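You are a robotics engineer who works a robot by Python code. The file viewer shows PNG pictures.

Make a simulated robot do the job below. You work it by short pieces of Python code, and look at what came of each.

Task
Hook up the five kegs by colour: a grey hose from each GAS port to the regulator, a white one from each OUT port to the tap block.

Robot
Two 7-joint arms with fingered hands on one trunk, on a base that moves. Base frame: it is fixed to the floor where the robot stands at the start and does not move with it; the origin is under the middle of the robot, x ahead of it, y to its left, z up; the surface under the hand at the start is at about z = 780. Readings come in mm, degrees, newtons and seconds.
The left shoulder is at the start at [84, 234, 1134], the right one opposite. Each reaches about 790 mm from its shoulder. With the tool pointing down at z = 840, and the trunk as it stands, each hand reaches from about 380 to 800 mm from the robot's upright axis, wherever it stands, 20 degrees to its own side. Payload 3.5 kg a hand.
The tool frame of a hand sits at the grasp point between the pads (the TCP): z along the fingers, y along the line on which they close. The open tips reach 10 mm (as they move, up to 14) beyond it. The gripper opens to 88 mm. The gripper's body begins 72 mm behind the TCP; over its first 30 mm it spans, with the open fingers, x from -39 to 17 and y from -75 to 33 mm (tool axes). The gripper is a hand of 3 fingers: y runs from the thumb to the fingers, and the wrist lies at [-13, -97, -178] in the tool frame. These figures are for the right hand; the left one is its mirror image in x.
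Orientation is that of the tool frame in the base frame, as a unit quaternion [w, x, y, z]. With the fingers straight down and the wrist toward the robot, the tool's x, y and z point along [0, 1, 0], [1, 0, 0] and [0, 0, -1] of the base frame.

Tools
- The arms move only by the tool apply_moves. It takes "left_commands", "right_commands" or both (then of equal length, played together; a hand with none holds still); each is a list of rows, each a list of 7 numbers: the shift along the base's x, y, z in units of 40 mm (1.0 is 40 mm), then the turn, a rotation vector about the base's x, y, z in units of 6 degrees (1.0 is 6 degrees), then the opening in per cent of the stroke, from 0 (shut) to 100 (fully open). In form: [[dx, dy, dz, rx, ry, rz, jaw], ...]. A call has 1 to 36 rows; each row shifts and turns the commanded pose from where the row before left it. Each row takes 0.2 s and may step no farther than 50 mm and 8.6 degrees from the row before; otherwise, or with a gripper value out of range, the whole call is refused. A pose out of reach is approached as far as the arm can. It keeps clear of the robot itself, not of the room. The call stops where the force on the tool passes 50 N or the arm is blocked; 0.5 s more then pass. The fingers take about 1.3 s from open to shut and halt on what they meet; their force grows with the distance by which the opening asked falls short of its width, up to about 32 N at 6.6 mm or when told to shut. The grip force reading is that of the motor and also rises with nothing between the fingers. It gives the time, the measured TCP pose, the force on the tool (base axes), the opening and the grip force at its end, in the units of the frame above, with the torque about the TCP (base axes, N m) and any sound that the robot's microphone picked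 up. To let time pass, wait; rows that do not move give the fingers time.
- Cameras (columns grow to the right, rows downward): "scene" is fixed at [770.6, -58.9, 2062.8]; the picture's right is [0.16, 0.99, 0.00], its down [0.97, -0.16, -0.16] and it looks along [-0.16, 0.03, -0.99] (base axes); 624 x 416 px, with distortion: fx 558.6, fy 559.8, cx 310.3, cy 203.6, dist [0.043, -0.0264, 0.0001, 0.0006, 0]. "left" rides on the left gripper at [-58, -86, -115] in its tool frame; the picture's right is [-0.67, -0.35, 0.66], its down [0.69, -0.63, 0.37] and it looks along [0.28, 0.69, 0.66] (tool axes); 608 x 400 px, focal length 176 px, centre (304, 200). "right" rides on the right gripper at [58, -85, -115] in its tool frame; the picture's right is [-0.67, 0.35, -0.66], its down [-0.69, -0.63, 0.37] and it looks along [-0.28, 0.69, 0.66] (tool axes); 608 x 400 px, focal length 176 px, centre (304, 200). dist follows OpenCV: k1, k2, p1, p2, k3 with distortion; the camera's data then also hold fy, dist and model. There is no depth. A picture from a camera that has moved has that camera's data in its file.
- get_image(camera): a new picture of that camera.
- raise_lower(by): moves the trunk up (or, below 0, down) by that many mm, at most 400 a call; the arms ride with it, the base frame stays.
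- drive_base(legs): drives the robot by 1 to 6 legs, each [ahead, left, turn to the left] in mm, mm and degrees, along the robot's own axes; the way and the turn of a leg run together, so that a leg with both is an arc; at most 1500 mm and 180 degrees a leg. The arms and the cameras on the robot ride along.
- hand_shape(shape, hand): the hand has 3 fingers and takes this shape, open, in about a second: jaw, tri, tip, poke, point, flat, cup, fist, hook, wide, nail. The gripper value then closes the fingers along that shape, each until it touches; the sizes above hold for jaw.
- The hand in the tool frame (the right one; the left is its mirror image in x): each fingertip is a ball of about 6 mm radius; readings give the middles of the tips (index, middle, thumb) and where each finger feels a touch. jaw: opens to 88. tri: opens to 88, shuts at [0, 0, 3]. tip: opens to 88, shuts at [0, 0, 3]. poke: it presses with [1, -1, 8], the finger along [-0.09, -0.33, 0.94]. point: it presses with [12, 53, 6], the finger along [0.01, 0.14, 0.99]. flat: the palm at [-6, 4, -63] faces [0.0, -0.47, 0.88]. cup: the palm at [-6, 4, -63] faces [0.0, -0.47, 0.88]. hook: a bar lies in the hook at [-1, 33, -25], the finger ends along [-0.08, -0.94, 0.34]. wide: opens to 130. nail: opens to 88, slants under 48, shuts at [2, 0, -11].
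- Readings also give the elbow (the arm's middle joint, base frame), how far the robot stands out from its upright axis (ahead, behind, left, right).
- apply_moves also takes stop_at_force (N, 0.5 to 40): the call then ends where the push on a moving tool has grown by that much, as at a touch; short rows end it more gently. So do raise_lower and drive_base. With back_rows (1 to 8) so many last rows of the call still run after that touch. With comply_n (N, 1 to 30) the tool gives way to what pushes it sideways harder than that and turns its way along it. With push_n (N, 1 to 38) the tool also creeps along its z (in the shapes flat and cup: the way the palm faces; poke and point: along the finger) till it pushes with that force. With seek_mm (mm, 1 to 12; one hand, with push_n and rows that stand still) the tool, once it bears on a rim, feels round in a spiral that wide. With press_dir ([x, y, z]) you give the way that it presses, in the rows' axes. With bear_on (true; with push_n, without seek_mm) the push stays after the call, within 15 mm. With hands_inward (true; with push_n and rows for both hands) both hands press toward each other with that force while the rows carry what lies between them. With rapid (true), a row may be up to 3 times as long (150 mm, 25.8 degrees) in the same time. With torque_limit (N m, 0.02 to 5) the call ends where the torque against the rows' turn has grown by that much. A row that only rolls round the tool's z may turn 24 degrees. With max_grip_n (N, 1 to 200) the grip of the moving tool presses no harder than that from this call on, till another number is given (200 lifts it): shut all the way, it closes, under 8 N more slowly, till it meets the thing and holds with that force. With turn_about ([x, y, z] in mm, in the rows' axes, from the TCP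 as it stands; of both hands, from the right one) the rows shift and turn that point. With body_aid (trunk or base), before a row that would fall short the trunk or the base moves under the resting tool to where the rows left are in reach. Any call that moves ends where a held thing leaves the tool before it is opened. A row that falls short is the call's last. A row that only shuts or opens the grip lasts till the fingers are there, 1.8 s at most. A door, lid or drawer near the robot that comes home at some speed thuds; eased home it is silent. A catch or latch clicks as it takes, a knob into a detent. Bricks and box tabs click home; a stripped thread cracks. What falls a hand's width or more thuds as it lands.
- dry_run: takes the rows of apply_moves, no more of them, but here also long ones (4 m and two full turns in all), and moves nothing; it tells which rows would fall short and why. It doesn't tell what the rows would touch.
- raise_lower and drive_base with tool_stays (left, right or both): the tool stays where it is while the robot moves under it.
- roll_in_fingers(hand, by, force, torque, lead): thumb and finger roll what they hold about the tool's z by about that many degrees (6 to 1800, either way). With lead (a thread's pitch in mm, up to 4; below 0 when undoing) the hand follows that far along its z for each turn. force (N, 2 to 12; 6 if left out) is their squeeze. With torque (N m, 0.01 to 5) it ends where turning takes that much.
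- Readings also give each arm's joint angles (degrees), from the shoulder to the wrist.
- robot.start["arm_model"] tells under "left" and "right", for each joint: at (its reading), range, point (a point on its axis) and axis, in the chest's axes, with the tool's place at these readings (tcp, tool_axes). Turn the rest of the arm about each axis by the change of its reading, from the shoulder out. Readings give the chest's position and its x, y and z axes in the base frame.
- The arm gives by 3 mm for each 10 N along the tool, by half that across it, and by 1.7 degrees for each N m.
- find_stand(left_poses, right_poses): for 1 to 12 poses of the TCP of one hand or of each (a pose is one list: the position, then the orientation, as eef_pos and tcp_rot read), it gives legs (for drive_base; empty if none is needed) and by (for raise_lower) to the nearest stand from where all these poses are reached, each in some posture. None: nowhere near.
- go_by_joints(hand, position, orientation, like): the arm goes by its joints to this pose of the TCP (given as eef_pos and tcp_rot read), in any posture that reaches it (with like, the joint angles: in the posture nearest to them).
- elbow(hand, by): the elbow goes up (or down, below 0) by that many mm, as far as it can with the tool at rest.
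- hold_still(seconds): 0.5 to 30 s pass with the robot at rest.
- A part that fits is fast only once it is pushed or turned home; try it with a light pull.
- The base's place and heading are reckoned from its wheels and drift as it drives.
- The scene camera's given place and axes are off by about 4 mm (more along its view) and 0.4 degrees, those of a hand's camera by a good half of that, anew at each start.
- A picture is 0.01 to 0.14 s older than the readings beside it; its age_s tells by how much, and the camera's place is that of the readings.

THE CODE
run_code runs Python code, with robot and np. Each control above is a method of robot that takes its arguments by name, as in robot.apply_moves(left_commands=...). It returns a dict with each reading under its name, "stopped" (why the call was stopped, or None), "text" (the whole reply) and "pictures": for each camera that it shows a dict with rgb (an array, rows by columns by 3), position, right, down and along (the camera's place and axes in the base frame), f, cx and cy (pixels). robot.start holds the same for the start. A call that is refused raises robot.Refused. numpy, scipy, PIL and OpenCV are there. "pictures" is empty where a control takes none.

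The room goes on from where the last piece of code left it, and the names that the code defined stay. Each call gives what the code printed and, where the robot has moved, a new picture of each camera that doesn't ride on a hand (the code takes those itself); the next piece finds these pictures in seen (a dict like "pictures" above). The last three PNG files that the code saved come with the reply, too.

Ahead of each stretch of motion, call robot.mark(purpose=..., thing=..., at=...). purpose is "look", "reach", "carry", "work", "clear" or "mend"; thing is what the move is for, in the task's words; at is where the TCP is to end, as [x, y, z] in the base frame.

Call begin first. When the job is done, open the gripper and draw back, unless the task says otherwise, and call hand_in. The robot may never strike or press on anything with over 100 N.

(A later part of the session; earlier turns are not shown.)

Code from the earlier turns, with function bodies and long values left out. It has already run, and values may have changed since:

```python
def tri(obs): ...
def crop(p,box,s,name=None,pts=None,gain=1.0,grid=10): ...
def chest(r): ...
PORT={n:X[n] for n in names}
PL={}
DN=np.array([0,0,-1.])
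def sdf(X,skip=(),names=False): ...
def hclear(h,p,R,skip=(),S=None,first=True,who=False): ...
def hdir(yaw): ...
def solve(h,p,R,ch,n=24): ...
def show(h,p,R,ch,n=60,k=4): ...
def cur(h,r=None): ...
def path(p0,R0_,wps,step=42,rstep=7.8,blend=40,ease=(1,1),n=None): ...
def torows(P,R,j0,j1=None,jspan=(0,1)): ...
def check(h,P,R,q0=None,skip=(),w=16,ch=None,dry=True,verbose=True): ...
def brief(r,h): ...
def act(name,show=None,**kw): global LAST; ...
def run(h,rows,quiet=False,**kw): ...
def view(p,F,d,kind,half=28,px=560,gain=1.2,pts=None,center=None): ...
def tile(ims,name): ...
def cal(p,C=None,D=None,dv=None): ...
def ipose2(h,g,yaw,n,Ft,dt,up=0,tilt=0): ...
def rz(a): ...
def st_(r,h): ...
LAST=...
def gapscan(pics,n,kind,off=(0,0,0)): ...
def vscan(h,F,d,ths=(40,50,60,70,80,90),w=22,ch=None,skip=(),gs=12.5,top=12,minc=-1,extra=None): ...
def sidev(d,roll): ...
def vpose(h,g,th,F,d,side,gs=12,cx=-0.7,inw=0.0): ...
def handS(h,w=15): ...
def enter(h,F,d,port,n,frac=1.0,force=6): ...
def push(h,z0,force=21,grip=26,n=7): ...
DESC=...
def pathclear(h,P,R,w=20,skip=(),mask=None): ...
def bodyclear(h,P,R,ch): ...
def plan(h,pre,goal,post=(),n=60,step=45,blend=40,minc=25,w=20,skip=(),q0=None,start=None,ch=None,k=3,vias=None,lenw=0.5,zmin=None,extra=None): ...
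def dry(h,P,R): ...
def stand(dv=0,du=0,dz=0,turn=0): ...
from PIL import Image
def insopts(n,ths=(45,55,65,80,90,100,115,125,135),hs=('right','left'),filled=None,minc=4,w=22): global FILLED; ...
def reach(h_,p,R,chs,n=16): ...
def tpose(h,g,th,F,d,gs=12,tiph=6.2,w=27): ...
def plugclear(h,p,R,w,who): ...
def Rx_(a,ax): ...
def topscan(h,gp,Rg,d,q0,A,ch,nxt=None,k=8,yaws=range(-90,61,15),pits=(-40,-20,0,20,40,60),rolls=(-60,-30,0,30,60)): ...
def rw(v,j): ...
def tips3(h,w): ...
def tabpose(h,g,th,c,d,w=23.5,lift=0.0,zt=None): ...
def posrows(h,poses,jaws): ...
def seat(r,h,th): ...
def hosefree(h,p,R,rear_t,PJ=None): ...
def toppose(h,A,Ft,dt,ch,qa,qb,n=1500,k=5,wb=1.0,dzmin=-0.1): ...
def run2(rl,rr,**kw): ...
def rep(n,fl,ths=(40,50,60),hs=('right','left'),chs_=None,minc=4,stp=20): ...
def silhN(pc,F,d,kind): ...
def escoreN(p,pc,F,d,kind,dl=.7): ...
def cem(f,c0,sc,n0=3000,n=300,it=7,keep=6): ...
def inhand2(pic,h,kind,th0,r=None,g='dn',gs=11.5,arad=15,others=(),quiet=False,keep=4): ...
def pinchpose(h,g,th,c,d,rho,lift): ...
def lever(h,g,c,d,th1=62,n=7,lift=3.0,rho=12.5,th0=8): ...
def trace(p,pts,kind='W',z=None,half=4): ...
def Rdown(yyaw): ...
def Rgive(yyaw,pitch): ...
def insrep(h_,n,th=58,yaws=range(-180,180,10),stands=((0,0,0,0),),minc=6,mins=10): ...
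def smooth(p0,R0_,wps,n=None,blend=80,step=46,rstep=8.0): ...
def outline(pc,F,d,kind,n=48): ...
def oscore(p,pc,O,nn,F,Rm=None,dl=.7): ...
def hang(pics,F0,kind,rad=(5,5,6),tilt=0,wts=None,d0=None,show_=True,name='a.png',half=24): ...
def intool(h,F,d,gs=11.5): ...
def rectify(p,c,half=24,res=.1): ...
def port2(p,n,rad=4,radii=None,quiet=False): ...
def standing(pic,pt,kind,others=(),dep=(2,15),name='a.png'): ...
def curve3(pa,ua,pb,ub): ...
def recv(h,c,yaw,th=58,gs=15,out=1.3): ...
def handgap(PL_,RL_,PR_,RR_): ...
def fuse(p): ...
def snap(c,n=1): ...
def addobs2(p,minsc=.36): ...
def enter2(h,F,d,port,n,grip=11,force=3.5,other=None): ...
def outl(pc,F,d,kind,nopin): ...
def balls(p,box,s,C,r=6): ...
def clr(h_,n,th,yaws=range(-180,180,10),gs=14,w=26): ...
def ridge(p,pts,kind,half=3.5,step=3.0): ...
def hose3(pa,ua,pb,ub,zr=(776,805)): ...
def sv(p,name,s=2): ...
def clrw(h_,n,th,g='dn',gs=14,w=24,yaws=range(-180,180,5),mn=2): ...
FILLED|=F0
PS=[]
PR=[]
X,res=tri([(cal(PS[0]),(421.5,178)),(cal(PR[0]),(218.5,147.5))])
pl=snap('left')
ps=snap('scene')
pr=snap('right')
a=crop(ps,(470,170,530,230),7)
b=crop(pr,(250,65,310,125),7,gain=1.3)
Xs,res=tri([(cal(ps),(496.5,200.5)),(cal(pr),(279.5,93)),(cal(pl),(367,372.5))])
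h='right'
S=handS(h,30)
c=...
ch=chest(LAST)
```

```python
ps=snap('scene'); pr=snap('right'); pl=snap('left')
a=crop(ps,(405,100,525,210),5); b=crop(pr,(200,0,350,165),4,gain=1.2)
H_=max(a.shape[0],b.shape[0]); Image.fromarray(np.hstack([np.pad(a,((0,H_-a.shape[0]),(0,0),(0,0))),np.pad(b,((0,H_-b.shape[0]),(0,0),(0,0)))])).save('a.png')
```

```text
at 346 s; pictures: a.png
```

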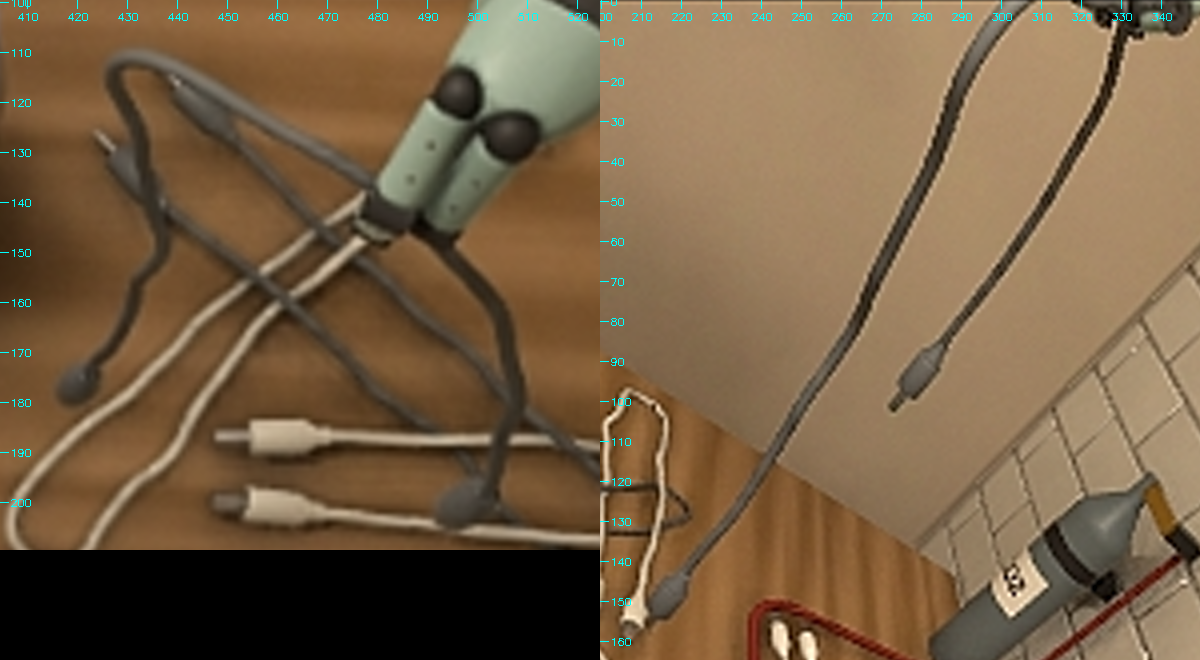

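```python
uaL=[(420,177),(426,170),(431,162),(432,156),(437,150),(436,142),(433,133),(431,124),(427,115),(430,111),(440,114),(460,126),(480,138)]
ubL=[(217,148),(224,139),(235,124),(245,107),(256,92),(264,80),(270,65),(280,46),(286,32),(290,20),(297,8),(304,1)]
C=curve3(ps,uaL,pr,ubL); print(C.round(1))
uaS=[(496,201),(502,198),(505,188),(508,178),(505,165),(499,156),(490,146)]; ubS=[(279,93),(287,83),(298,69),(310,51),(320,35),(327,20),(330,8)]
C2=curve3(ps,uaS,pr,ubS); print(C2.round(1))
```

```text
[[ 560.3  211.1  925.8    0.2]
 [ 560.8  209.8  960.3    0.2]
 [ 560.1  207.9 1011.1    0.2]
 [ 555.1  205.1 1058.5    0. ]
 [ 554.4  202.8 1096.9    0.1]
 [ 552.2  200.1 1123.8    0.1]
 [ 542.   192.4 1151.1    0.1]
 [ 533.1  182.4 1182.4    0.1]
 [ 526.1  176.2 1200.6    0.2]
 [ 541.3  215.6 1209.9    0.1]
 [ 528.3  191.1 1226.5    0.1]
 [ 520.6  170.5 1237.2    0.3]]
[[ 654.8  297.9 1085.8    0.1]
 [ 652.9  295.  1117.1    0.1]
 [ 646.7  286.2 1157.4    0.1]
 [ 637.4  278.4 1198.4    0. ]
 [ 625.6  266.9 1229.     0.1]
 [ 609.9  253.  1250.3    0.1]
 [ 593.3  239.7 1261.5    1.2]]
at 346 s; pictures: none, as the robot has not moved
```

```python
h='right'; H=40; F1=PORT['pG']+[0,0,52]
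pg,Rg=recv(h,F1,H,th=58); pre_=pg-45*hdir(H)+[0,0,50]
post=[(pg,Rg),(pg-[0,0,50],Rg),(pg+[10,-50,60],Rg),recv(h,PORT['Rp']+[8,-8,110],47,th=56),recv(h,PORT['Rp'],47,th=56)]
P,R=plan(h,[],[(pre_,Rg)],post,n=120,minc=30,k=5,zmin=1120)
print(plan.qend.round()); print(P.round().astype(int).tolist()); PRr,RRr=P,R
print(plan.Q[:len(P)].round().astype(int).tolist())
```

```text
cand 35 score 12 rows 20 margin 20/23 arm 34 viol -43 dq 26 j6 6 err 0 [146, 42, -124, 82, -6, 58, 45]
  cand 116 score 12 rows 21 margin 19/27 arm 34 viol -59 dq 24 j6 3 err 0 [143, 43, -119, 82, -12, 57, 49]
  cand 47 score 12 rows 21 margin 17/26 arm 34 viol -73 dq 18 j6 2 err 0 [144, 43, -120, 82, -11, 57, 49]
  cand 109 score 12 rows 21 margin 17/26 arm 34 viol -30 dq 15 j6 0 err 0 [144, 43, -120, 82, -11, 57, 48]
  cand 51 score 12 rows 21 margin 17/25 arm 34 viol -37 dq 17 j6 2 err 0 [145, 43, -121, 82, -9, 58, 47]
[ 106.   26. -122.   41.  -14.   75.   11.]
[[495, -84, 1139], [496, -81, 1138], [498, -75, 1136], [501, -67, 1134], [504, -60, 1132], [506, -52, 1130], [509, -44, 1128], [512, -36, 1126], [514, -29, 1124], [517, -21, 1122], [520, -11, 1119], [521, -3, 1116], [522, 4, 1113], [523, 11, 1110], [523, 18, 1108], [524, 25, 1105], [525, 32, 1102], [526, 39, 1099], [527, 46, 1097], [528, 51, 1094], [528, 53, 1093]]
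[[105, 70, -50, 112, 118, -82, 53], [102, 70, -49, 113, 114, -79, 51], [98, 70, -46, 116, 108, -72, 48], [92, 71, -42, 119, 101, -64, 44], [86, 70, -39, 122, 93, -55, 40], [80, 69, -36, 123, 86, -47, 35], [74, 67, -33, 124, 79, -39, 30], [69, 64, -32, 123, 74, -30, 23], [66, 61, -32, 122, 72, -21, 12], [67, 62, -39, 120, 75, -6, -2], [84, 70, -64, 116, 68, 19, -6], [95, 70, -75, 113, 53, 22, 8], [106, 70, -86, 110, 42, 25, 18], [116, 68, -95, 107, 32, 29, 26], [124, 65, -103, 103, 24, 33, 32], [131, 61, -110, 99, 17, 37, 37], [136, 57, -115, 95, 11, 42, 40], [140, 52, -118, 91, 5, 47, 43], [143, 47, -122, 87, 0, 52, 44], [145, 44, -123, 84, -4, 56, 44], [146, 42, -124, 82, -6, 58, 45]]
at 346 s; pictures: none, as the robot has not moved
```

```python
p0,R0_=cur('left'); gl=F1+[26.5,16,345]
PLl,RLl=smooth(p0,R0_,[(np.array([592,218,1352.]),Rgive(-45,38)),(gl,Rgive(-45,42))],n=22,blend=90); check('left',PLl,RLl)
print('plug clearance',np.round([sdf((p+[-27,-16,-360])[None]).min() for p in PLl]))
check('right',PRr,RRr)
rl=torows(PLl,RLl,0); rr=[[0,0,0,0,0,0,100]]*2+torows(PRr,RRr,100,34,(0.1,0.7))
robot.mark(purpose='carry',thing='grey hose to the purple keg GAS port',at=[float(v) for v in gl])
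r=run2(rl,rr); st_(r,'left'); brief(r,'right')
r=act('hold_still',seconds=5)
ps=snap('scene'); pr=snap('right'); pl=snap('left'); sv(pr,'a.png'); sv(pl,'b.png')
```

```text
rows 22 hand clear (295.3, 'plugbO', [-2.0, -21.0, -16.0]) at 0 | sim err 0 margin 26 arm clear 137@21 minJ6 58 end [125.  66. -59.  76. 122. -58.  20.] elbow [ 305.  393. 1252.]
  dry: every row is in reach
plug clearance [95. 95. 95. 95. 94. 93. 92. 91. 89. 83. 75. 66. 57. 51. 43. 36. 33. 34. 35. 36. 37. 37. 37.]
rows 20 hand clear (72.8, 'kegg', [60.0, -89.0, -119.0]) at 10 | sim err 0 margin 20 arm clear 83@9 minJ6 6 end [ 146.   42. -124.   82.   -6.   58.   45.] elbow [ 316. -261. 1310.]
  dry: every row is in reach
t 350.9 None pos [590.9, 99.4, 1370.8] F [0.2, -0.6, -0.3] w 0.0 gf 11.9 touch None 
right t 350.9 stopped None pos [529.0, 52.5, 1094.1] F [0.1, -0.8, 0.2] T [0.02, -0.01, 0.0] w 29.4 gf 0.1 
   q [145.1, 42.6, -122.2, 82.3, -8.1, 57.9, 46.3] elbow [318.4, -268.5, 1312.2]
   left joints allow a turn about the tool's z of : [60.0, -130.0]
   right joints allow a turn about the tool's z of : [200.0, -360.0]
at 357 s; pictures: scene, a.png, b.png
```

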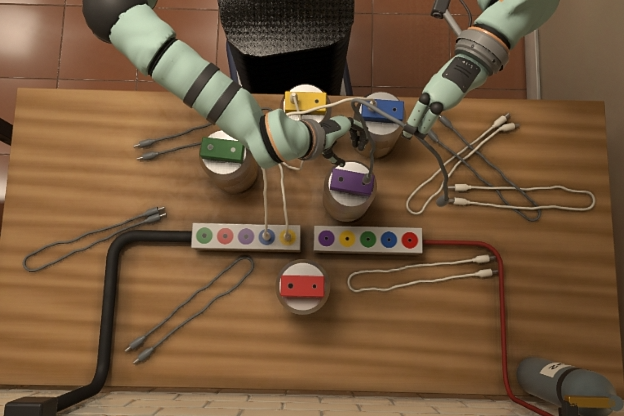

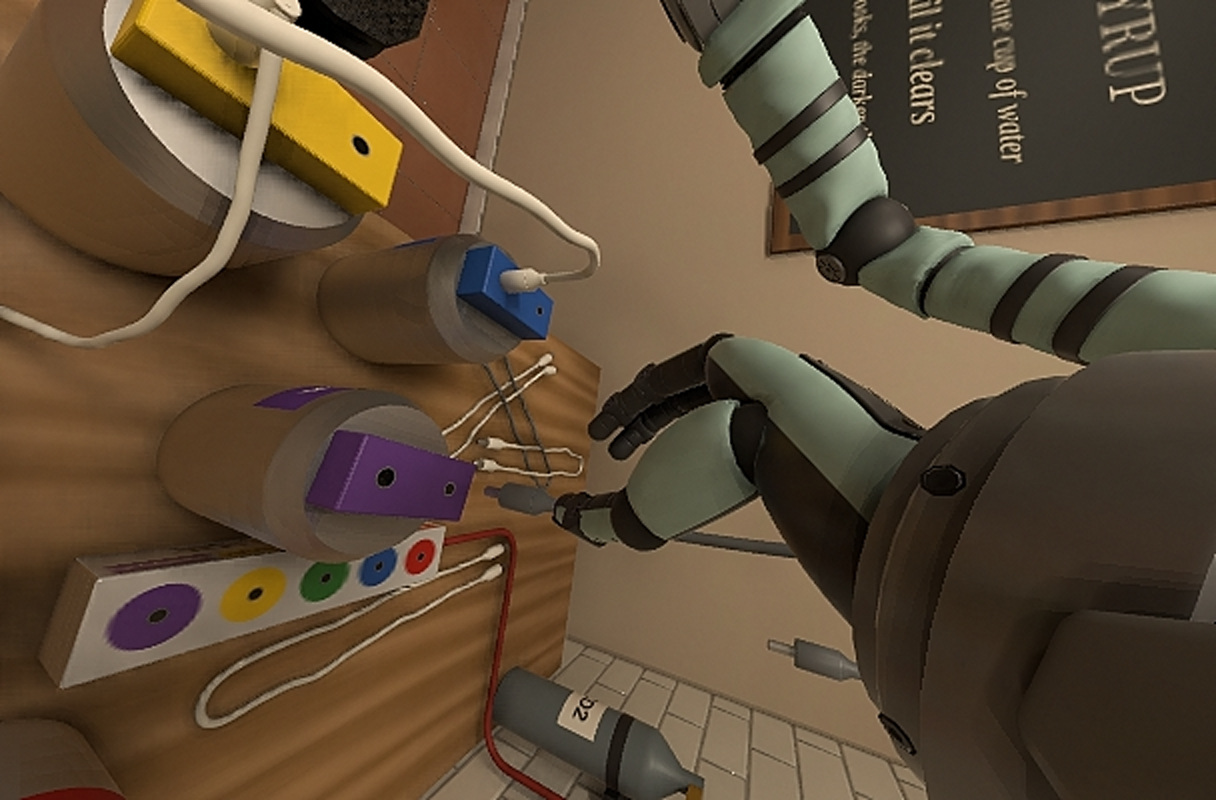

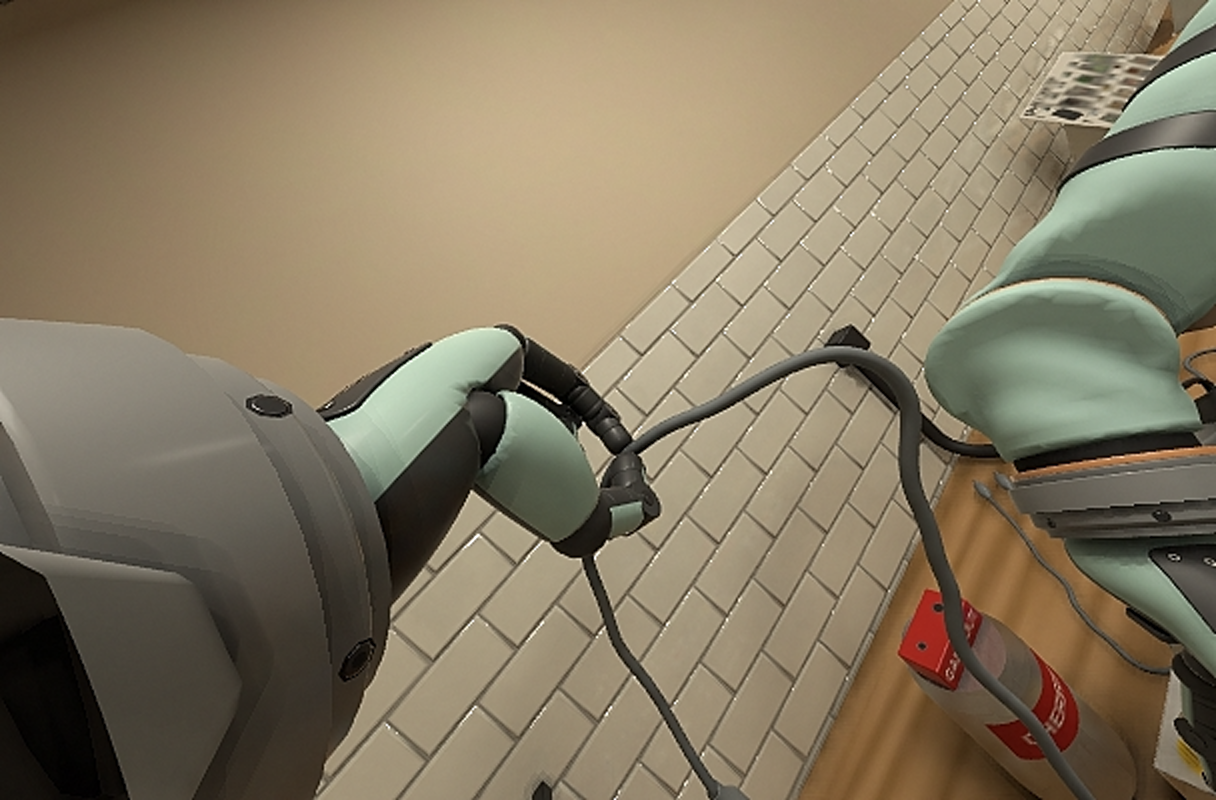

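```python
Fs=[]
for i in range(3):
    ps=snap('scene'); pr=snap('right')
    F,d=hang([pr,ps],F1+[0,0,-3],'G',rad=(8,8,8),wts=[1,.6]); Fs.append(F); print(F.round(1),d.round(2))
```

```text
front [ 567.9   84.1 1021.4] d [0.0, 0.0, -1.0] scores [0.39, 0.37]
[ 567.9   84.1 1021.4] [ 0.  0. -1.]
front [ 568.    84.2 1021.3] d [0.0, 0.0, -1.0] scores [0.39, 0.36]
[ 568.    84.2 1021.3] [ 0.  0. -1.]
front [ 567.9   84.1 1021.3] d [0.0, 0.0, -1.0] scores [0.4, 0.36]
[ 567.9   84.1 1021.3] [ 0.  0. -1.]
at 358 s; pictures: a.png
```

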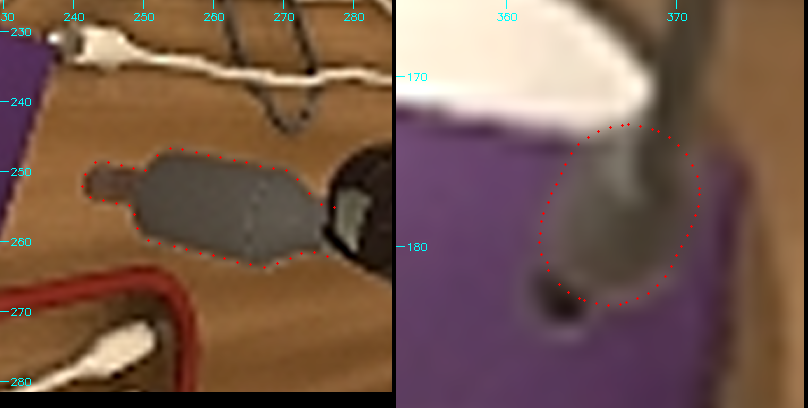

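```python
F,d=hang([pr,ps],F,'G',rad=(2,2,2),tilt=4,wts=[1,.6]); h='right'
pg,Rg=recv(h,F,H,th=58); pg=pg-5*Rg[:,1]
p0,R0_=cur(h); P,R=path(p0,R0_,[(pg-14*hdir(H)+[0,0,4],Rg),(pg,Rg)],step=14,blend=15); check(h,P,R,w=30)
robot.mark(purpose='reach',thing='grey hose plug for the purple keg',at=[float(v) for v in pg])
r=run(h,torows(P,R,34),quiet=True); st_(r,h); print((cur(h)[0]-pg).round(1))
ps=snap('scene'); pr=snap('right'); F2,d2=hang([pr,ps],F,'G',rad=(3,3,3),tilt=3,wts=[1,.6]); intool(h,F,d,15); intool(h,F2,d2,15); print(r['right_fingertips'])
```

```text
front [ 568.2   84.6 1021.1] d [0.02, 0.03, -1.0] scores [0.4, 0.37]
rows 8 hand clear (67.8, 'kegp', [2.0, -26.0, -16.0]) at 8 | sim err 0 margin 25 arm clear 83@7 minJ6 56 end [ 135.   34. -121.   70.   -8.   58.   42.] elbow [ 354. -229. 1263.]
  dry: every row is in reach
t 360.3 None pos [567.7, 79.1, 1039.7] F [-0.3, -0.4, -0.4] w 29.4 gf 0.0 touch None 
[-1.5  0.2  1.1]
front [ 565.2   87.  1020.1] d [0.04, -0.01, -1.0] scores [0.35, 0.34]
plug in tool: along 16.2 out 1.8 y 3.8 theta 60.1
plug in tool: along 16.8 out 1.1 y 8.2 theta 59.7
[[4.6, 21.1, 3.0], [-9.8, 20.8, 2.8], [0.1, -21.7, 2.9]]
at 361 s; pictures: scene, a.png
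```

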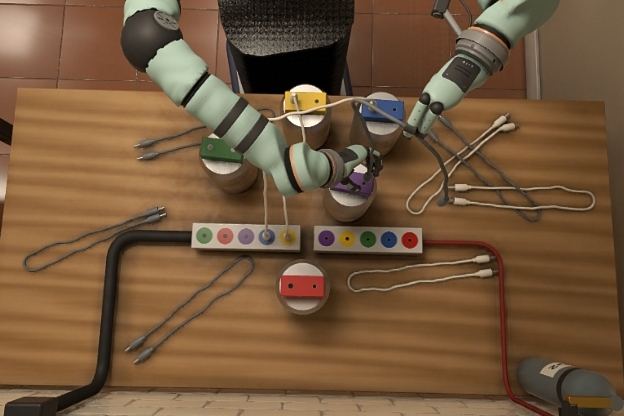

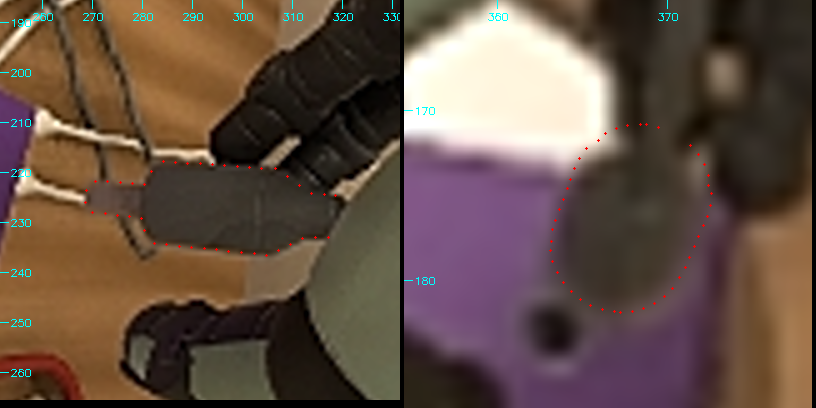

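```python
r=run(h,[rw([0,0,0],0)],quiet=True,max_grip_n=7); st_(r,h); seat(r,h,58)
pr=snap('right'); ps=snap('scene'); F,d,Ft,dt=inhand2(pr,h,'G',59,gs=16,others=[ps]); port=port2(pr,'pG')
tile([view(pr,F,d,'G'),view(ps,F,d,'G')],'a.png')
```

```text
t 362.2 None pos [567.7, 79.1, 1039.7] F [-0.1, 0.2, 0.5] w 9.5 gf 7.3 touch [[2.7, 5.2, 4.4], [-8.5, 6.8, 2.5], [-0.2, -7.7, 3.4]] 
t 362.2 gf 7.3 w 9.5 centre [-4.5 -0.4] ridges -5.3 0.7 tips y [  9.6  10.3 -12.1]
in hand: along 17.6 out 1.1 y 0.6 theta 66.0 side -3.1 score 0.422 | tip [ 575.    83.  1004.1] tilt 8.5 (0.45s)
port pG off [-0.7  0.6] radii [3.5] score 0.50
at 362 s; pictures: scene, a.png
```

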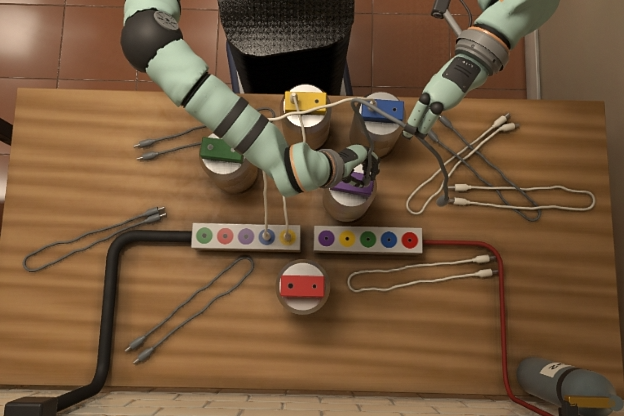

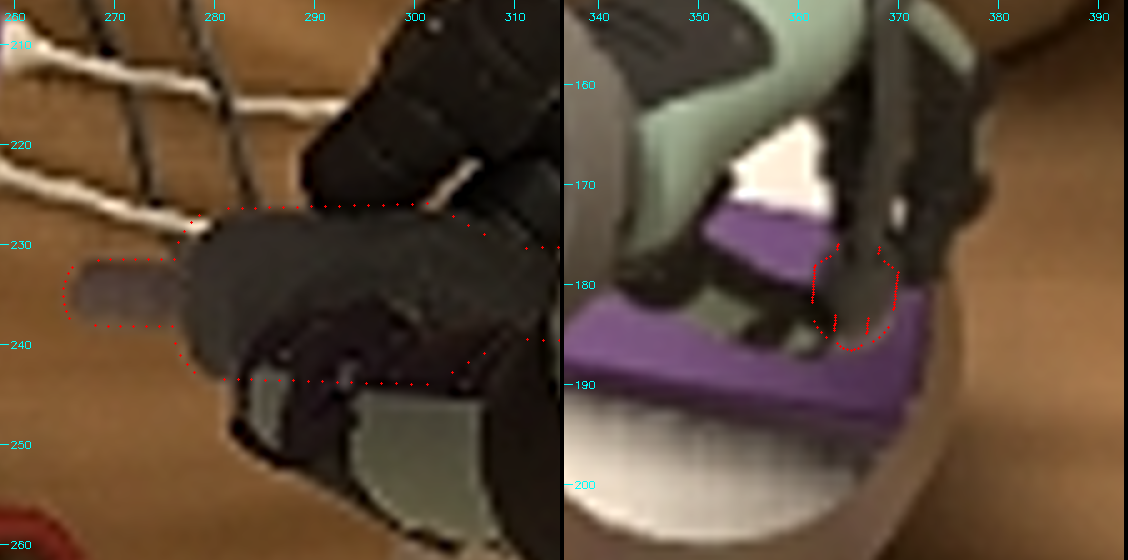

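```python
def hover(h,n,H,Ft,dt,giver=None,up=27,nrows=6,gR=None):
    p1,R1=ipose2(h,'dn',H,n,Ft,dt,up=up); p0,R0_=cur(h); P,R=path(p0,R0_,[(p1,R1)],n=nrows); rows=torows(P,R,0)
    robot.mark(purpose='carry',thing='plug to '+DESC[n],at=[float(v) for v in p1])
    g='left' if h=='right' else 'right'
    if giver is not None:
        pg0,Rg0=cur(g); Pg,Rg_=path(pg0,Rg0,[(pg0+giver,Rg0 if gR is None else gR)],n=nrows); gr=torows(Pg,Rg_,0)
        r=run2(*((gr,rows) if h=='right' else (rows,gr)))
    else: r=run(h,rows,quiet=True)
    st_(r,h); return r
r=hover(h,'pG',H,Ft,dt,giver=np.array([10,8,-40.])); seat(r,h,66)
pr=snap('right'); ps=snap('scene'); F,d,Ft,dt=inhand2(pr,h,'G',66,gs=17.5,others=[ps]); port=port2(pr,'pG'); print((F+15.5*d-port).round(1))
tile([view(pr,F,d,'G',pts=port[None]),view(ps,F,d,'G')],'a.png')
```

```text
t 364.8 None pos [562.9, 82.2, 1020.4] F [0.2, -0.3, -0.6] w 8.6 gf 6.6 touch [[4.8, 4.7, 4.9], [-8.8, 5.8, 3.3], [-1.0, -6.6, 2.9]] 
t 364.8 gf 6.6 w 8.6 centre [-3.8  0.2] ridges -5.3 1.4 tips y [  9.6  10.3 -11.7]
in hand: along 16.7 out 2.0 y 0.3 theta 64.6 side -2.2 score 0.491 | tip [565.9  84.9 985.9] tilt 1.5 (0.50s)
port pG off [-1.2 -0.5] radii [4.] score 0.53
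[ 2.6  1.3 12. ]
at 366 s; pictures: scene, a.png
```

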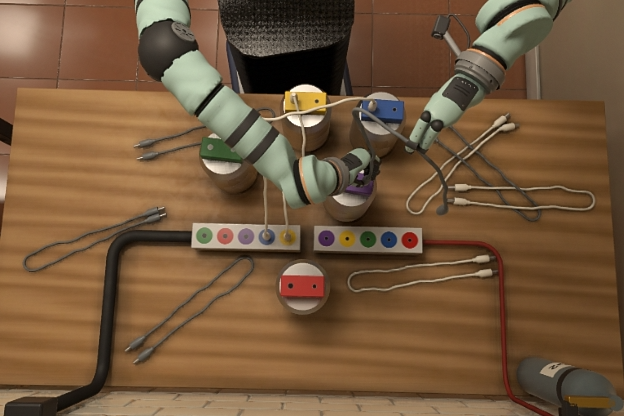

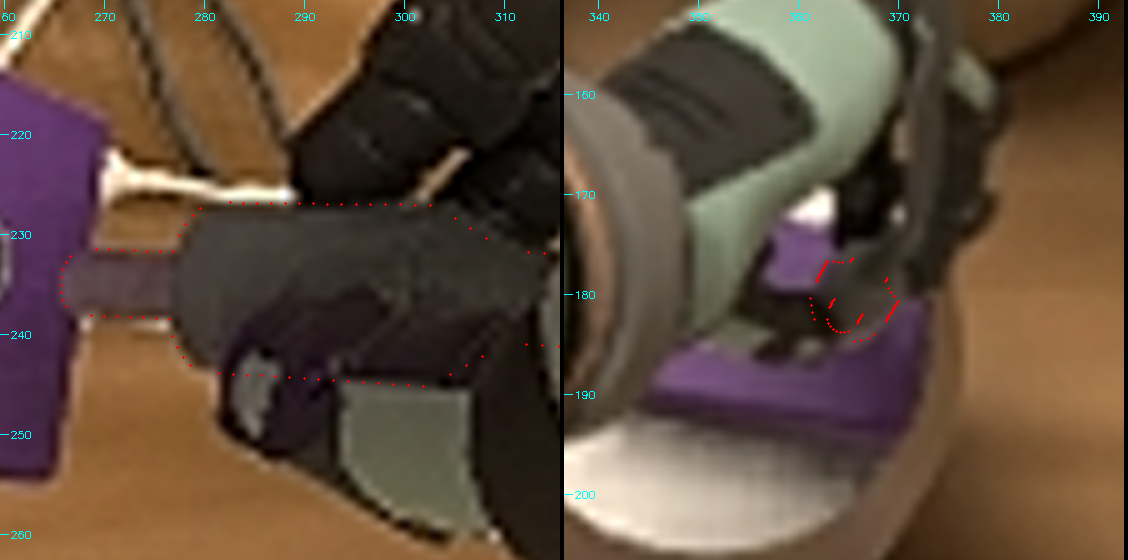

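```python
z0,dep=enter2(h,F,d,port,'pG'); seat(LAST,h,65)
pr=snap('right'); F,d,Ft,dt=inhand2(pr,h,'G',65,gs=16.7); print((F-port).round(1))
tile([view(pr,F,d,'G',pts=port[None])],'a.png')
```

```text
aligned, off [1.3 0.7 0.3]
t 368.3 stopped in row 6 (right hand): the force on the tool changed by as much as was asked; the commanded pose now lies on the row's line, as far along as the tool got pos [561.0, 83.1, 1001.1] F [0.2, 0.3, -0.9] w 8.1 gf 11.5 touch [[2.4, 5.3, 4.3], [-8.1, 6.2, 3.3], [0.5, -7.2, 3.2]] 
depth 7.2
t 368.3 gf 11.5 w 8.1 centre [-4.3 -0.5] ridges -4.8 1.9 tips y [  8.2   8.8 -10.6]
in hand: along 13.9 out -1.7 y -0.2 theta 75.9 side 1.4 score 0.238 | tip [564.7  86.5 970. ] tilt 11.7 (0.20s)
[-0.3  0.3 11.2]
at 369 s; pictures: scene, a.png
```

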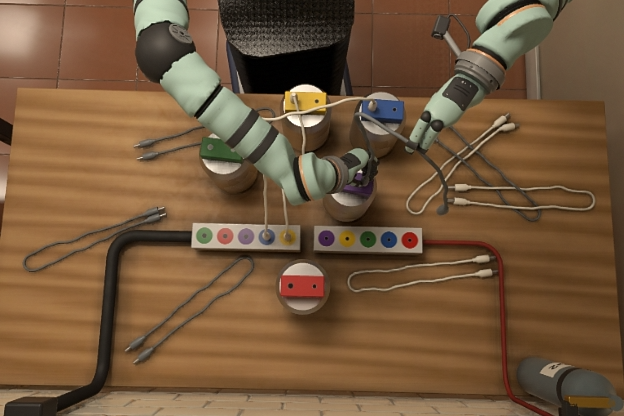

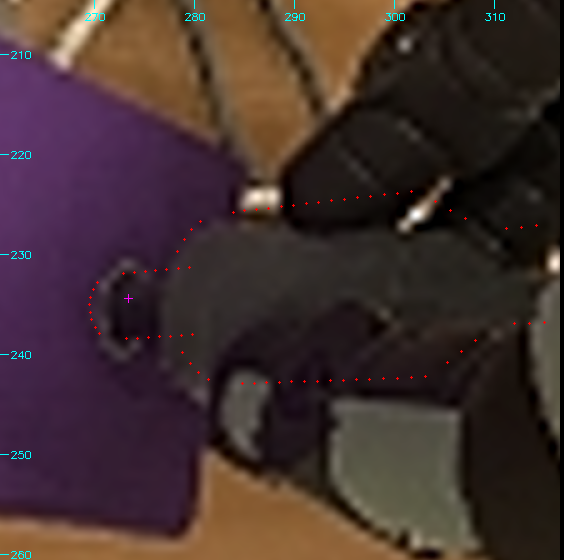

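```python
def home(h,n,H,along,out,ztarget=None,force=21,nrows=7,outw=1.0,dy=0):
    p0,R0_=cur(h); up=26-along; v=np.array([0,0,up])+(out-outw)*hdir(H)+dy*R0_[:,1]
    robot.mark(purpose='work',thing='push the plug home into '+DESC[n],at=[float(x) for x in p0+v-[0,0,12]])
    r=run(h,[rw([0,0,0],31),rw(v/2,31),rw(v/2,31)],quiet=True)
    r=run(h,[rw([0,0,0],0)],quiet=True,max_grip_n=18); st_(r,h); z1=r[h+'_eef_pos'][2]
    r=run(h,[rw([0,0,-2.5],0)]*nrows,quiet=True,stop_at_force=force); st_(r,h); print('went %.1f'%(z1-r[h+'_eef_pos'][2]),'TCP over port %.1f'%(r[h+'_eef_pos'][2]-PORT[n][2]))
    return r
r=home(h,'pG',H,16.7,2.0)
pr=snap('right'); tile([view(pr,port,DN,'G',pts=port[None],gain=1.8)],'a.png'); print(r['text'][-600:])
```

```text
t 372.0 None pos [563.0, 80.9, 1012.9] F [0.7, -0.4, 0.7] w 9.0 gf 12.8 touch [[4.6, 7.1, 2.7], [-7.7, 6.0, 2.6], [-0.3, -6.3, 4.4]] 
t 373.9 None pos [560.1, 81.8, 1001.8] F [-0.2, -2.0, 13.8] w 9.0 gf 18.3 touch [[3.2, 7.0, 3.4], [-7.9, 6.8, 3.0], [-1.9, -6.1, 3.1]] snap
went 11.1 TCP over port 27.9
force: 18.3
right_shape: jaw
right_fingertips: [[4.2, 8.5, 2.7], [-9.3, 10.6, 3.5], [-1.6, -9.5, 1.7]]
right_touch: [[3.2, 7.0, 3.4], [-7.9, 6.8, 3.0], [-1.9, -6.1, 3.1]]
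right_joint angles: [132.6, 30.5, -122.1, 68.7, -8.1, 60.5, 43.9]
right_elbow: [364.7, -216.5, 1247.5]
right joints allow a turn about the tool's z of: [190.0, -50.0]
trunk travel left (down, up): [-167.0, 288.0]
robot x, y, heading: [-5.1, 2.4, -0.0]
stands out: [629.0, 231.0, 483.0, 297.0]
chest position: [39.6, -0.3, 1084.7]
chest axes: [[0.9755, -0.0001, -0.2198], [0.0, 1.0, -0.0003], [0.2198, 0.0003, 0.9755]]
heard: snap
at 374 s; pictures: scene, a.png
```

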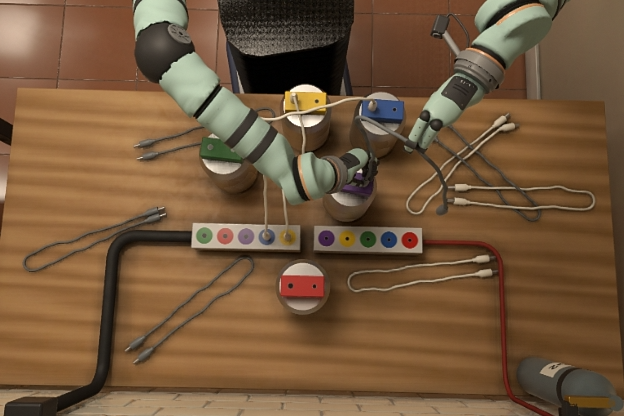

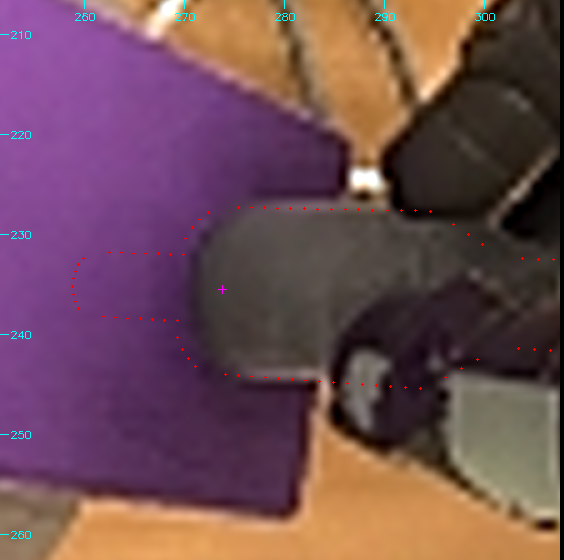

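```python
FILLED.add('pG'); ch=chest(LAST); H=47
SF=PORT['Rp']+[8,-8,105]; pg,Rg=recv('right',SF,H,th=58); pg=pg-5*Rg[:,1]; pre_=pg-32*hdir(H)+[0,0,25]
S=handS('right',30); print('clear',hclear('right',pg,Rg,S=S,first=False,who=True),hclear('right',pre_,Rg,S=S,first=False,who=True))
pi_,Ri_=recv('right',PORT['Rp'],H,th=60,gs=26)
for psi,pit in ((-75,25),(-85,25),(-85,40),(-95,30)):
    Rl=Rgive(psi,pit); o=[]
    for ext in (93,65):
        pl_=SF+ext*hdir(psi-90)+[0,0,186+(93-ext)*.4]
        o.append(handgap(np.array([pl_]*2),np.array([Rl]*2),np.array([pg,pre_]),np.array([Rg]*2)).round())
    pl_=SF+93*hdir(psi-90)+[0,0,186]; pe=np.array([610,35,1045.])
    p0,R0_=cur('left'); P,R=smooth(p0,R0_,[(pl_,Rl)]); P2,R2=path(pl_,Rl,[(pe,Rl)]); print(psi,pit,pl_.round(),o,handgap(pe[None],Rl[None],pi_[None],Ri_[None]).round())
    check('left',np.concatenate([P,P2[1:]]),np.concatenate([R,R2[1:]]),dry=False)
p0,R0_=cur('right'); 
P,R=path(p0,R0_,[(p0-38*hdir(40)+[0,0,32],R0_),(np.array([575,-20,1035.]),Rg),(pre_,Rg)],step=30,blend=30); print(P.round().tolist()); check('right',P,R,w=30,skip=('pG',))
P2,R2=path(pre_,Rg,[(pg,Rg),(pi_+[0,0,30],Ri_),(pi_,Ri_)],step=20); check('right',np.concatenate([P,P2[1:]]),np.concatenate([R,R2[1:]]),w=24,skip=('pG','Rp'))
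```

```text
clear (26.8, 'kegr', [2.0, -26.0, -16.0]) (48.3, 'kegp', [5.0, 36.0, -17.0])
-75 25 [ 564.  -32. 1121.] [array([73., 52.]), array([68., 57.])] [89.]
rows 17 hand clear (36.5, 'plugpG', [-2.0, -21.0, -16.0]) at 17 | sim err 0 margin 28 arm clear 129@13 minJ6 51 end [ 90.  52. -54.  79. 136. -60. -21.] elbow [ 366.  375. 1095.]
-85 25 [ 561.  -16. 1121.] [array([83., 58.]), array([75., 63.])] [88.]
rows 17 hand clear (39.2, 'plugpG', [-2.0, -21.0, -16.0]) at 17 | sim err 0 margin 17 arm clear 128@13 minJ6 52 end [ 90.  47. -51.  69. 147. -74. -30.] elbow [ 377.  351. 1089.]
-85 40 [ 561.  -16. 1121.] [array([81., 56.]), array([77., 61.])] [90.]
rows 17 hand clear (34.9, 'plugpG', [-3.0, -22.0, -32.0]) at 17 | sim err 0 margin 14 arm clear 106@16 minJ6 47 end [ 80.  45. -40.  72. 150. -68. -40.] elbow [ 367.  363. 1040.]
-95 30 [ 561.    0. 1121.] [array([85., 64.]), array([82., 68.])] [88.]
rows 18 hand clear (41.2, 'plugpG', [-2.0, -21.0, -16.0]) at 18 | sim err 0 margin 6 arm clear 110@17 minJ6 52 end [ 90.  41. -47.  57. 158. -88. -38.] elbow [ 387.  326. 1078.]
[[560.0, 82.0, 1002.0], [553.0, 76.0, 1009.0], [542.0, 63.0, 1023.0], [543.0, 38.0, 1034.0], [556.0, 13.0, 1034.0], [572.0, -10.0, 1032.0], [592.0, -24.0, 1018.0], [612.0, -31.0, 999.0], [626.0, -35.0, 985.0], [633.0, -37.0, 978.0]]
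rows 9 hand clear (31.1, 'kegp', [2.0, -26.0, -16.0]) at 0 | sim err 0 margin 24 arm clear 81@0 minJ6 60 end [ 120.   37. -122.   51.  -19.   83.   18.] elbow [ 385. -266. 1192.]
  dry: every row is in reach
rows 18 hand clear (10.9, 'kegp', [-6.0, 25.0, -74.0]) at 17 | sim err 0 margin 24 arm clear 34@17 minJ6 60 end [ 106.   23. -121.   34.  -19.   82.   14.] elbow [ 401. -216. 1100.]
  dry: every row is in reach
at 374 s; pictures: scene
```

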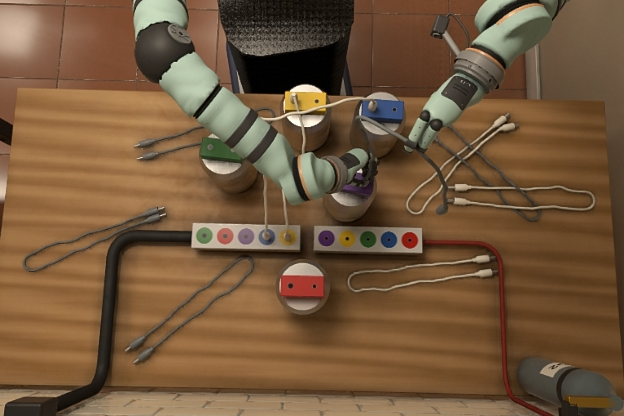

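```python
psi,pit=-78,25; Rl=Rgive(psi,pit); pl_=SF+85*hdir(psi-90)+[0,0,190]
robot.mark(purpose='clear',thing='plug in the purple keg GAS port',at=[float(v) for v in pre_])
r=run('right',[rw([0,0,4.5],34),rw([0,0,0],34)],quiet=True); st_(r,'right')
p0,R0_=cur('right'); PRr,RRr=path(p0,R0_,[(p0-38*hdir(40)+[0,0,32],R0_),(np.array([575,-20,1035.]),Rg),(pre_,Rg)],step=26,blend=30)
p0,R0_=cur('left'); PLl,RLl=smooth(p0,R0_,[(pl_,Rl)],n=18)
rr=torows(PRr,RRr,34); rl=[[0,0,0,0,0,0,0]]*3+torows(PLl,RLl,0)
n=len(rl); pad=lambda A,n,k=0:np.concatenate([[A[0]]*k+list(A),[A[-1]]*(n+1-k-len(A))]) if n+1-k-len(A)>0 else np.array([A[0]]*k+list(A))
print(handgap(pad(PLl,n,3),pad(RLl,n,3),pad(PRr,n),pad(RRr,n)).round())
robot.mark(purpose='carry',thing='grey hose to the regulator purple port',at=[float(v) for v in pl_])
r=run2(rl,rr); st_(r,'left'); st_(r,'right')
r=act('hold_still',seconds=3)
ps=snap('scene'); pr=snap('right'); pl=snap('left'); sv(pr,'a.png'); sv(pl,'b.png')
```

```text
t 375.3 None pos [562.9, 82.7, 998.3] F [-0.4, 0.1, -0.1] w 14.8 gf 0.0 touch None 
[169. 168. 169. 179. 194. 210. 223. 231. 232. 227. 213. 191. 168. 145. 124. 104.  88.  74.  64.  59.  56.  55.]
t 380.6 None pos [569.1, -25.7, 1125.3] F [0.6, 1.2, 0.3] w 0.0 gf 11.7 touch None 
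t 380.6 None pos [631.9, -38.7, 977.1] F [0.4, 0.7, 0.2] w 31.0 gf 0.0 touch None
at 384 s; pictures: scene, a.png, b.png
```

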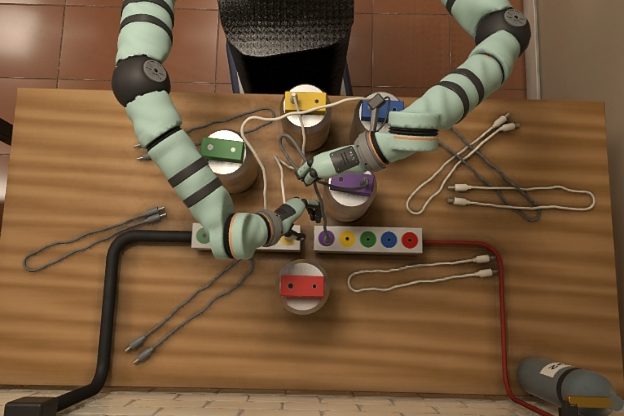

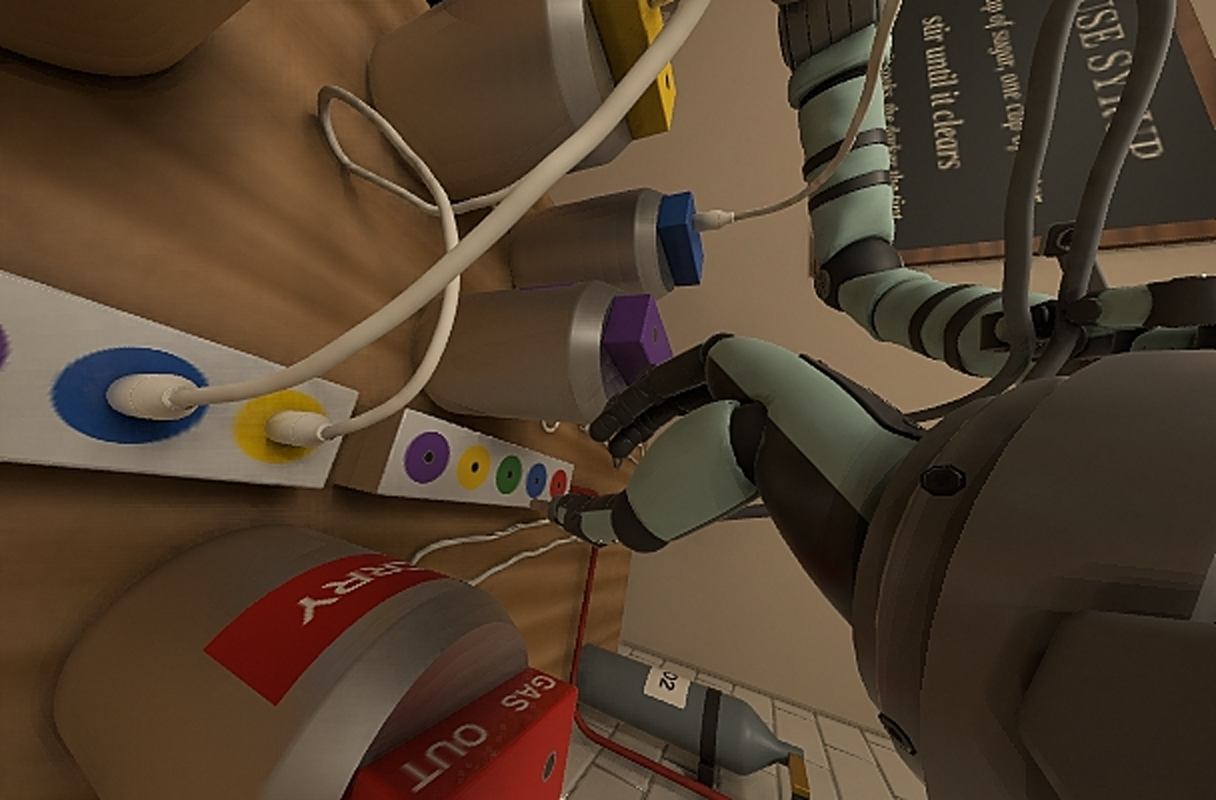

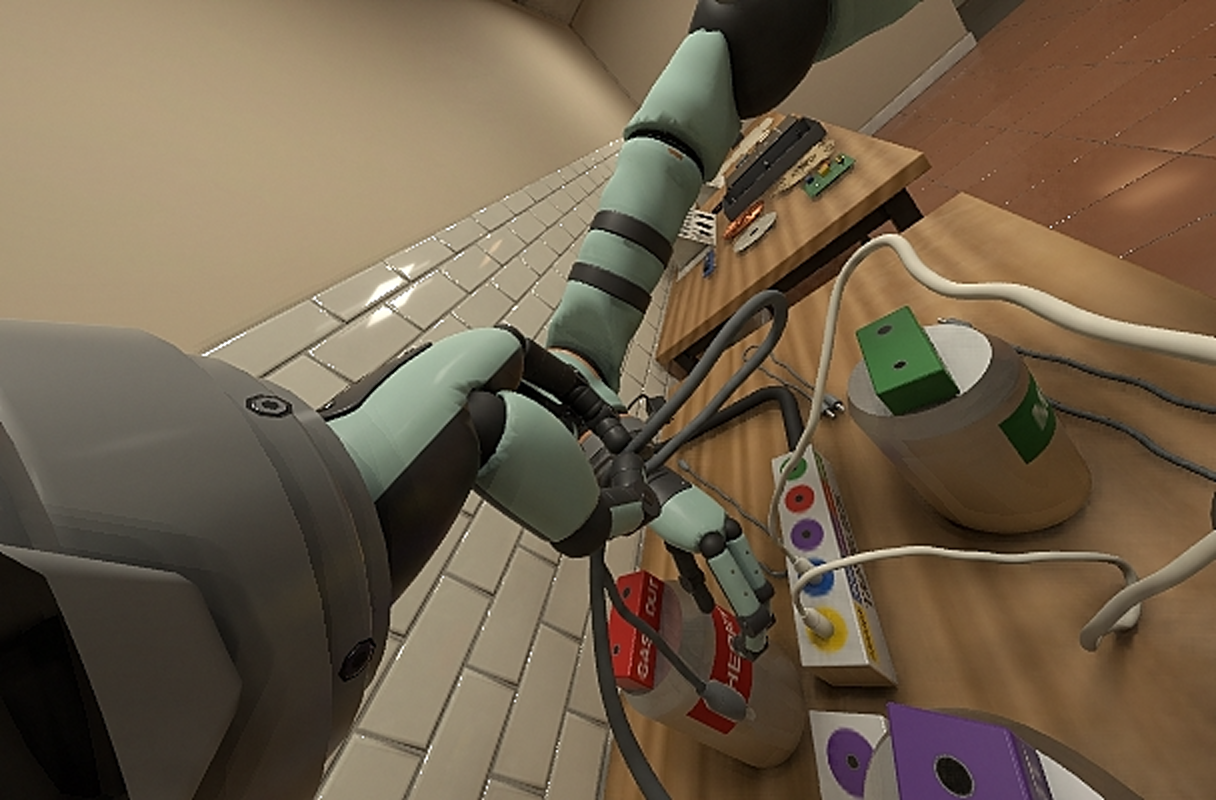

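```python
crop(ps,(260,120,400,270),6,'b.png',gain=1.2)
X,res=tri([(cal(pl),(362,351)),(cal(ps),(325,236))]); print(X.round(1),res)
F,d=hang([pl,ps,pr],X-[0,0,12],'G',rad=(5,5,7),tilt=5,wts=[1,.7,.5])
```

```text
[655.9  -4.9 957. ] [array([ 0.5, -2.8]), array([1.4, 0.5])]
front [660.5  -5.1 939.4] d [0.02, -0.02, -1.0] scores [0.37, 0.41, 0.27]
at 384 s; pictures: b.png, a.png
```

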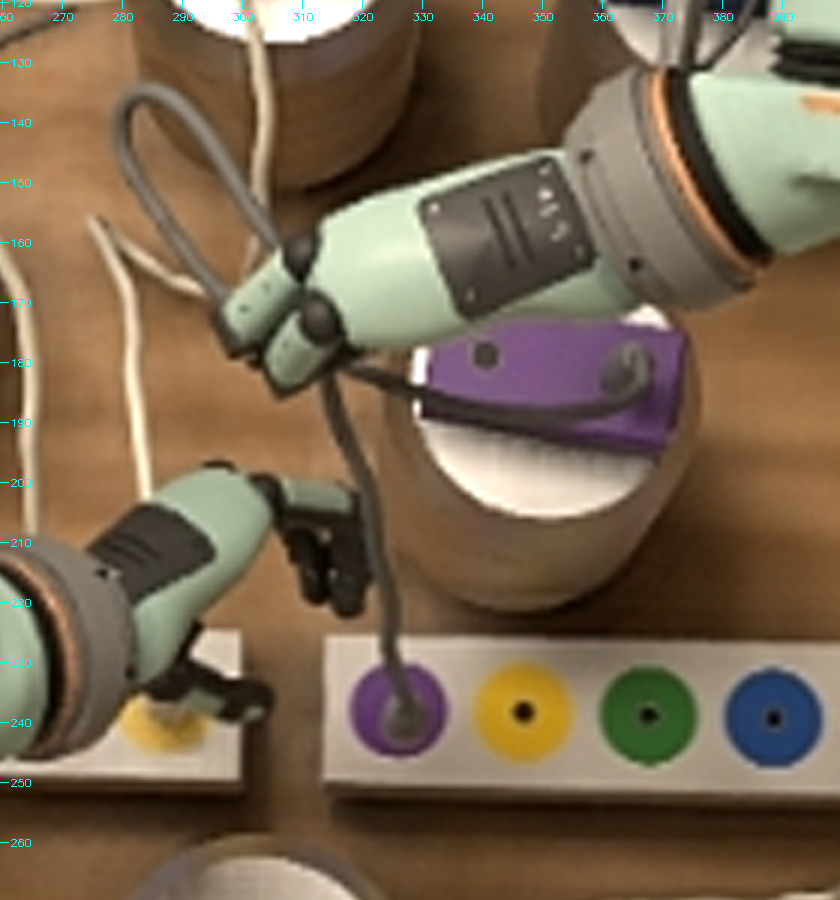

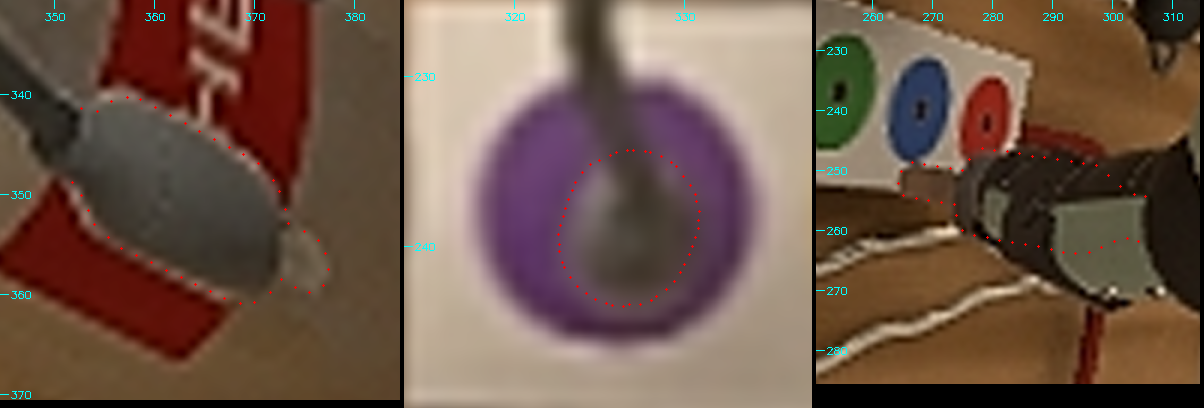

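```python
def goin(h,F,d,H,kind,th=60,others=('scene',),thing='hose plug',dy=5,gs=15):
    s=1 if h=='right' else 1
    pg,Rg=recv(h,F,H,th=th,gs=gs); pg=pg-dy*Rg[:,1]-gs*np.array([d[0],d[1],0])
    p0,R0_=cur(h); P,R=path(p0,R0_,[(pg-12*hdir(H)+[0,0,3],Rg),(pg,Rg)],step=14,blend=15); check(h,P,R,w=30)
    robot.mark(purpose='reach',thing=thing,at=[float(v) for v in pg])
    r=run(h,torows(P,R,34),quiet=True); st_(r,h); print((cur(h)[0]-pg).round(1))
    pics=[snap(h)]+[snap(c) for c in others]; F2,d2=hang(pics,F,kind,rad=(3,3,3),tilt=3,wts=[1]+[.6]*len(others)); intool(h,F,d,15); intool(h,F2,d2,15)
    return F2,d2
h='right'; H=45
F,d=goin(h,F,d,H,'G',others=('scene','left'),thing='grey hose plug for the regulator purple port')
```

```text
rows 5 hand clear (25.1, 'kegr', [2.0, -26.0, -16.0]) at 5 | sim err 0 margin 24 arm clear 83@4 minJ6 83 end [ 114.   23. -123.   27.  -22.   94.   17.] elbow [ 398. -208. 1140.]
  dry: every row is in reach
t 385.5 None pos [661.4, -8.4, 958.9] F [-0.8, 0.0, -0.4] w 31.0 gf 0.0 touch None 
[-0.3  1.9  1.9]
front [660.5  -4.8 939.6] d [-0.0, 0.01, -1.0] scores [0.43, 0.4, 0.19]
plug in tool: along 16.8 out 0.1 y 3.4 theta 59.5
plug in tool: along 16.8 out 0.3 y 3.0 theta 59.9
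at 386 s; pictures: scene, a.png
```

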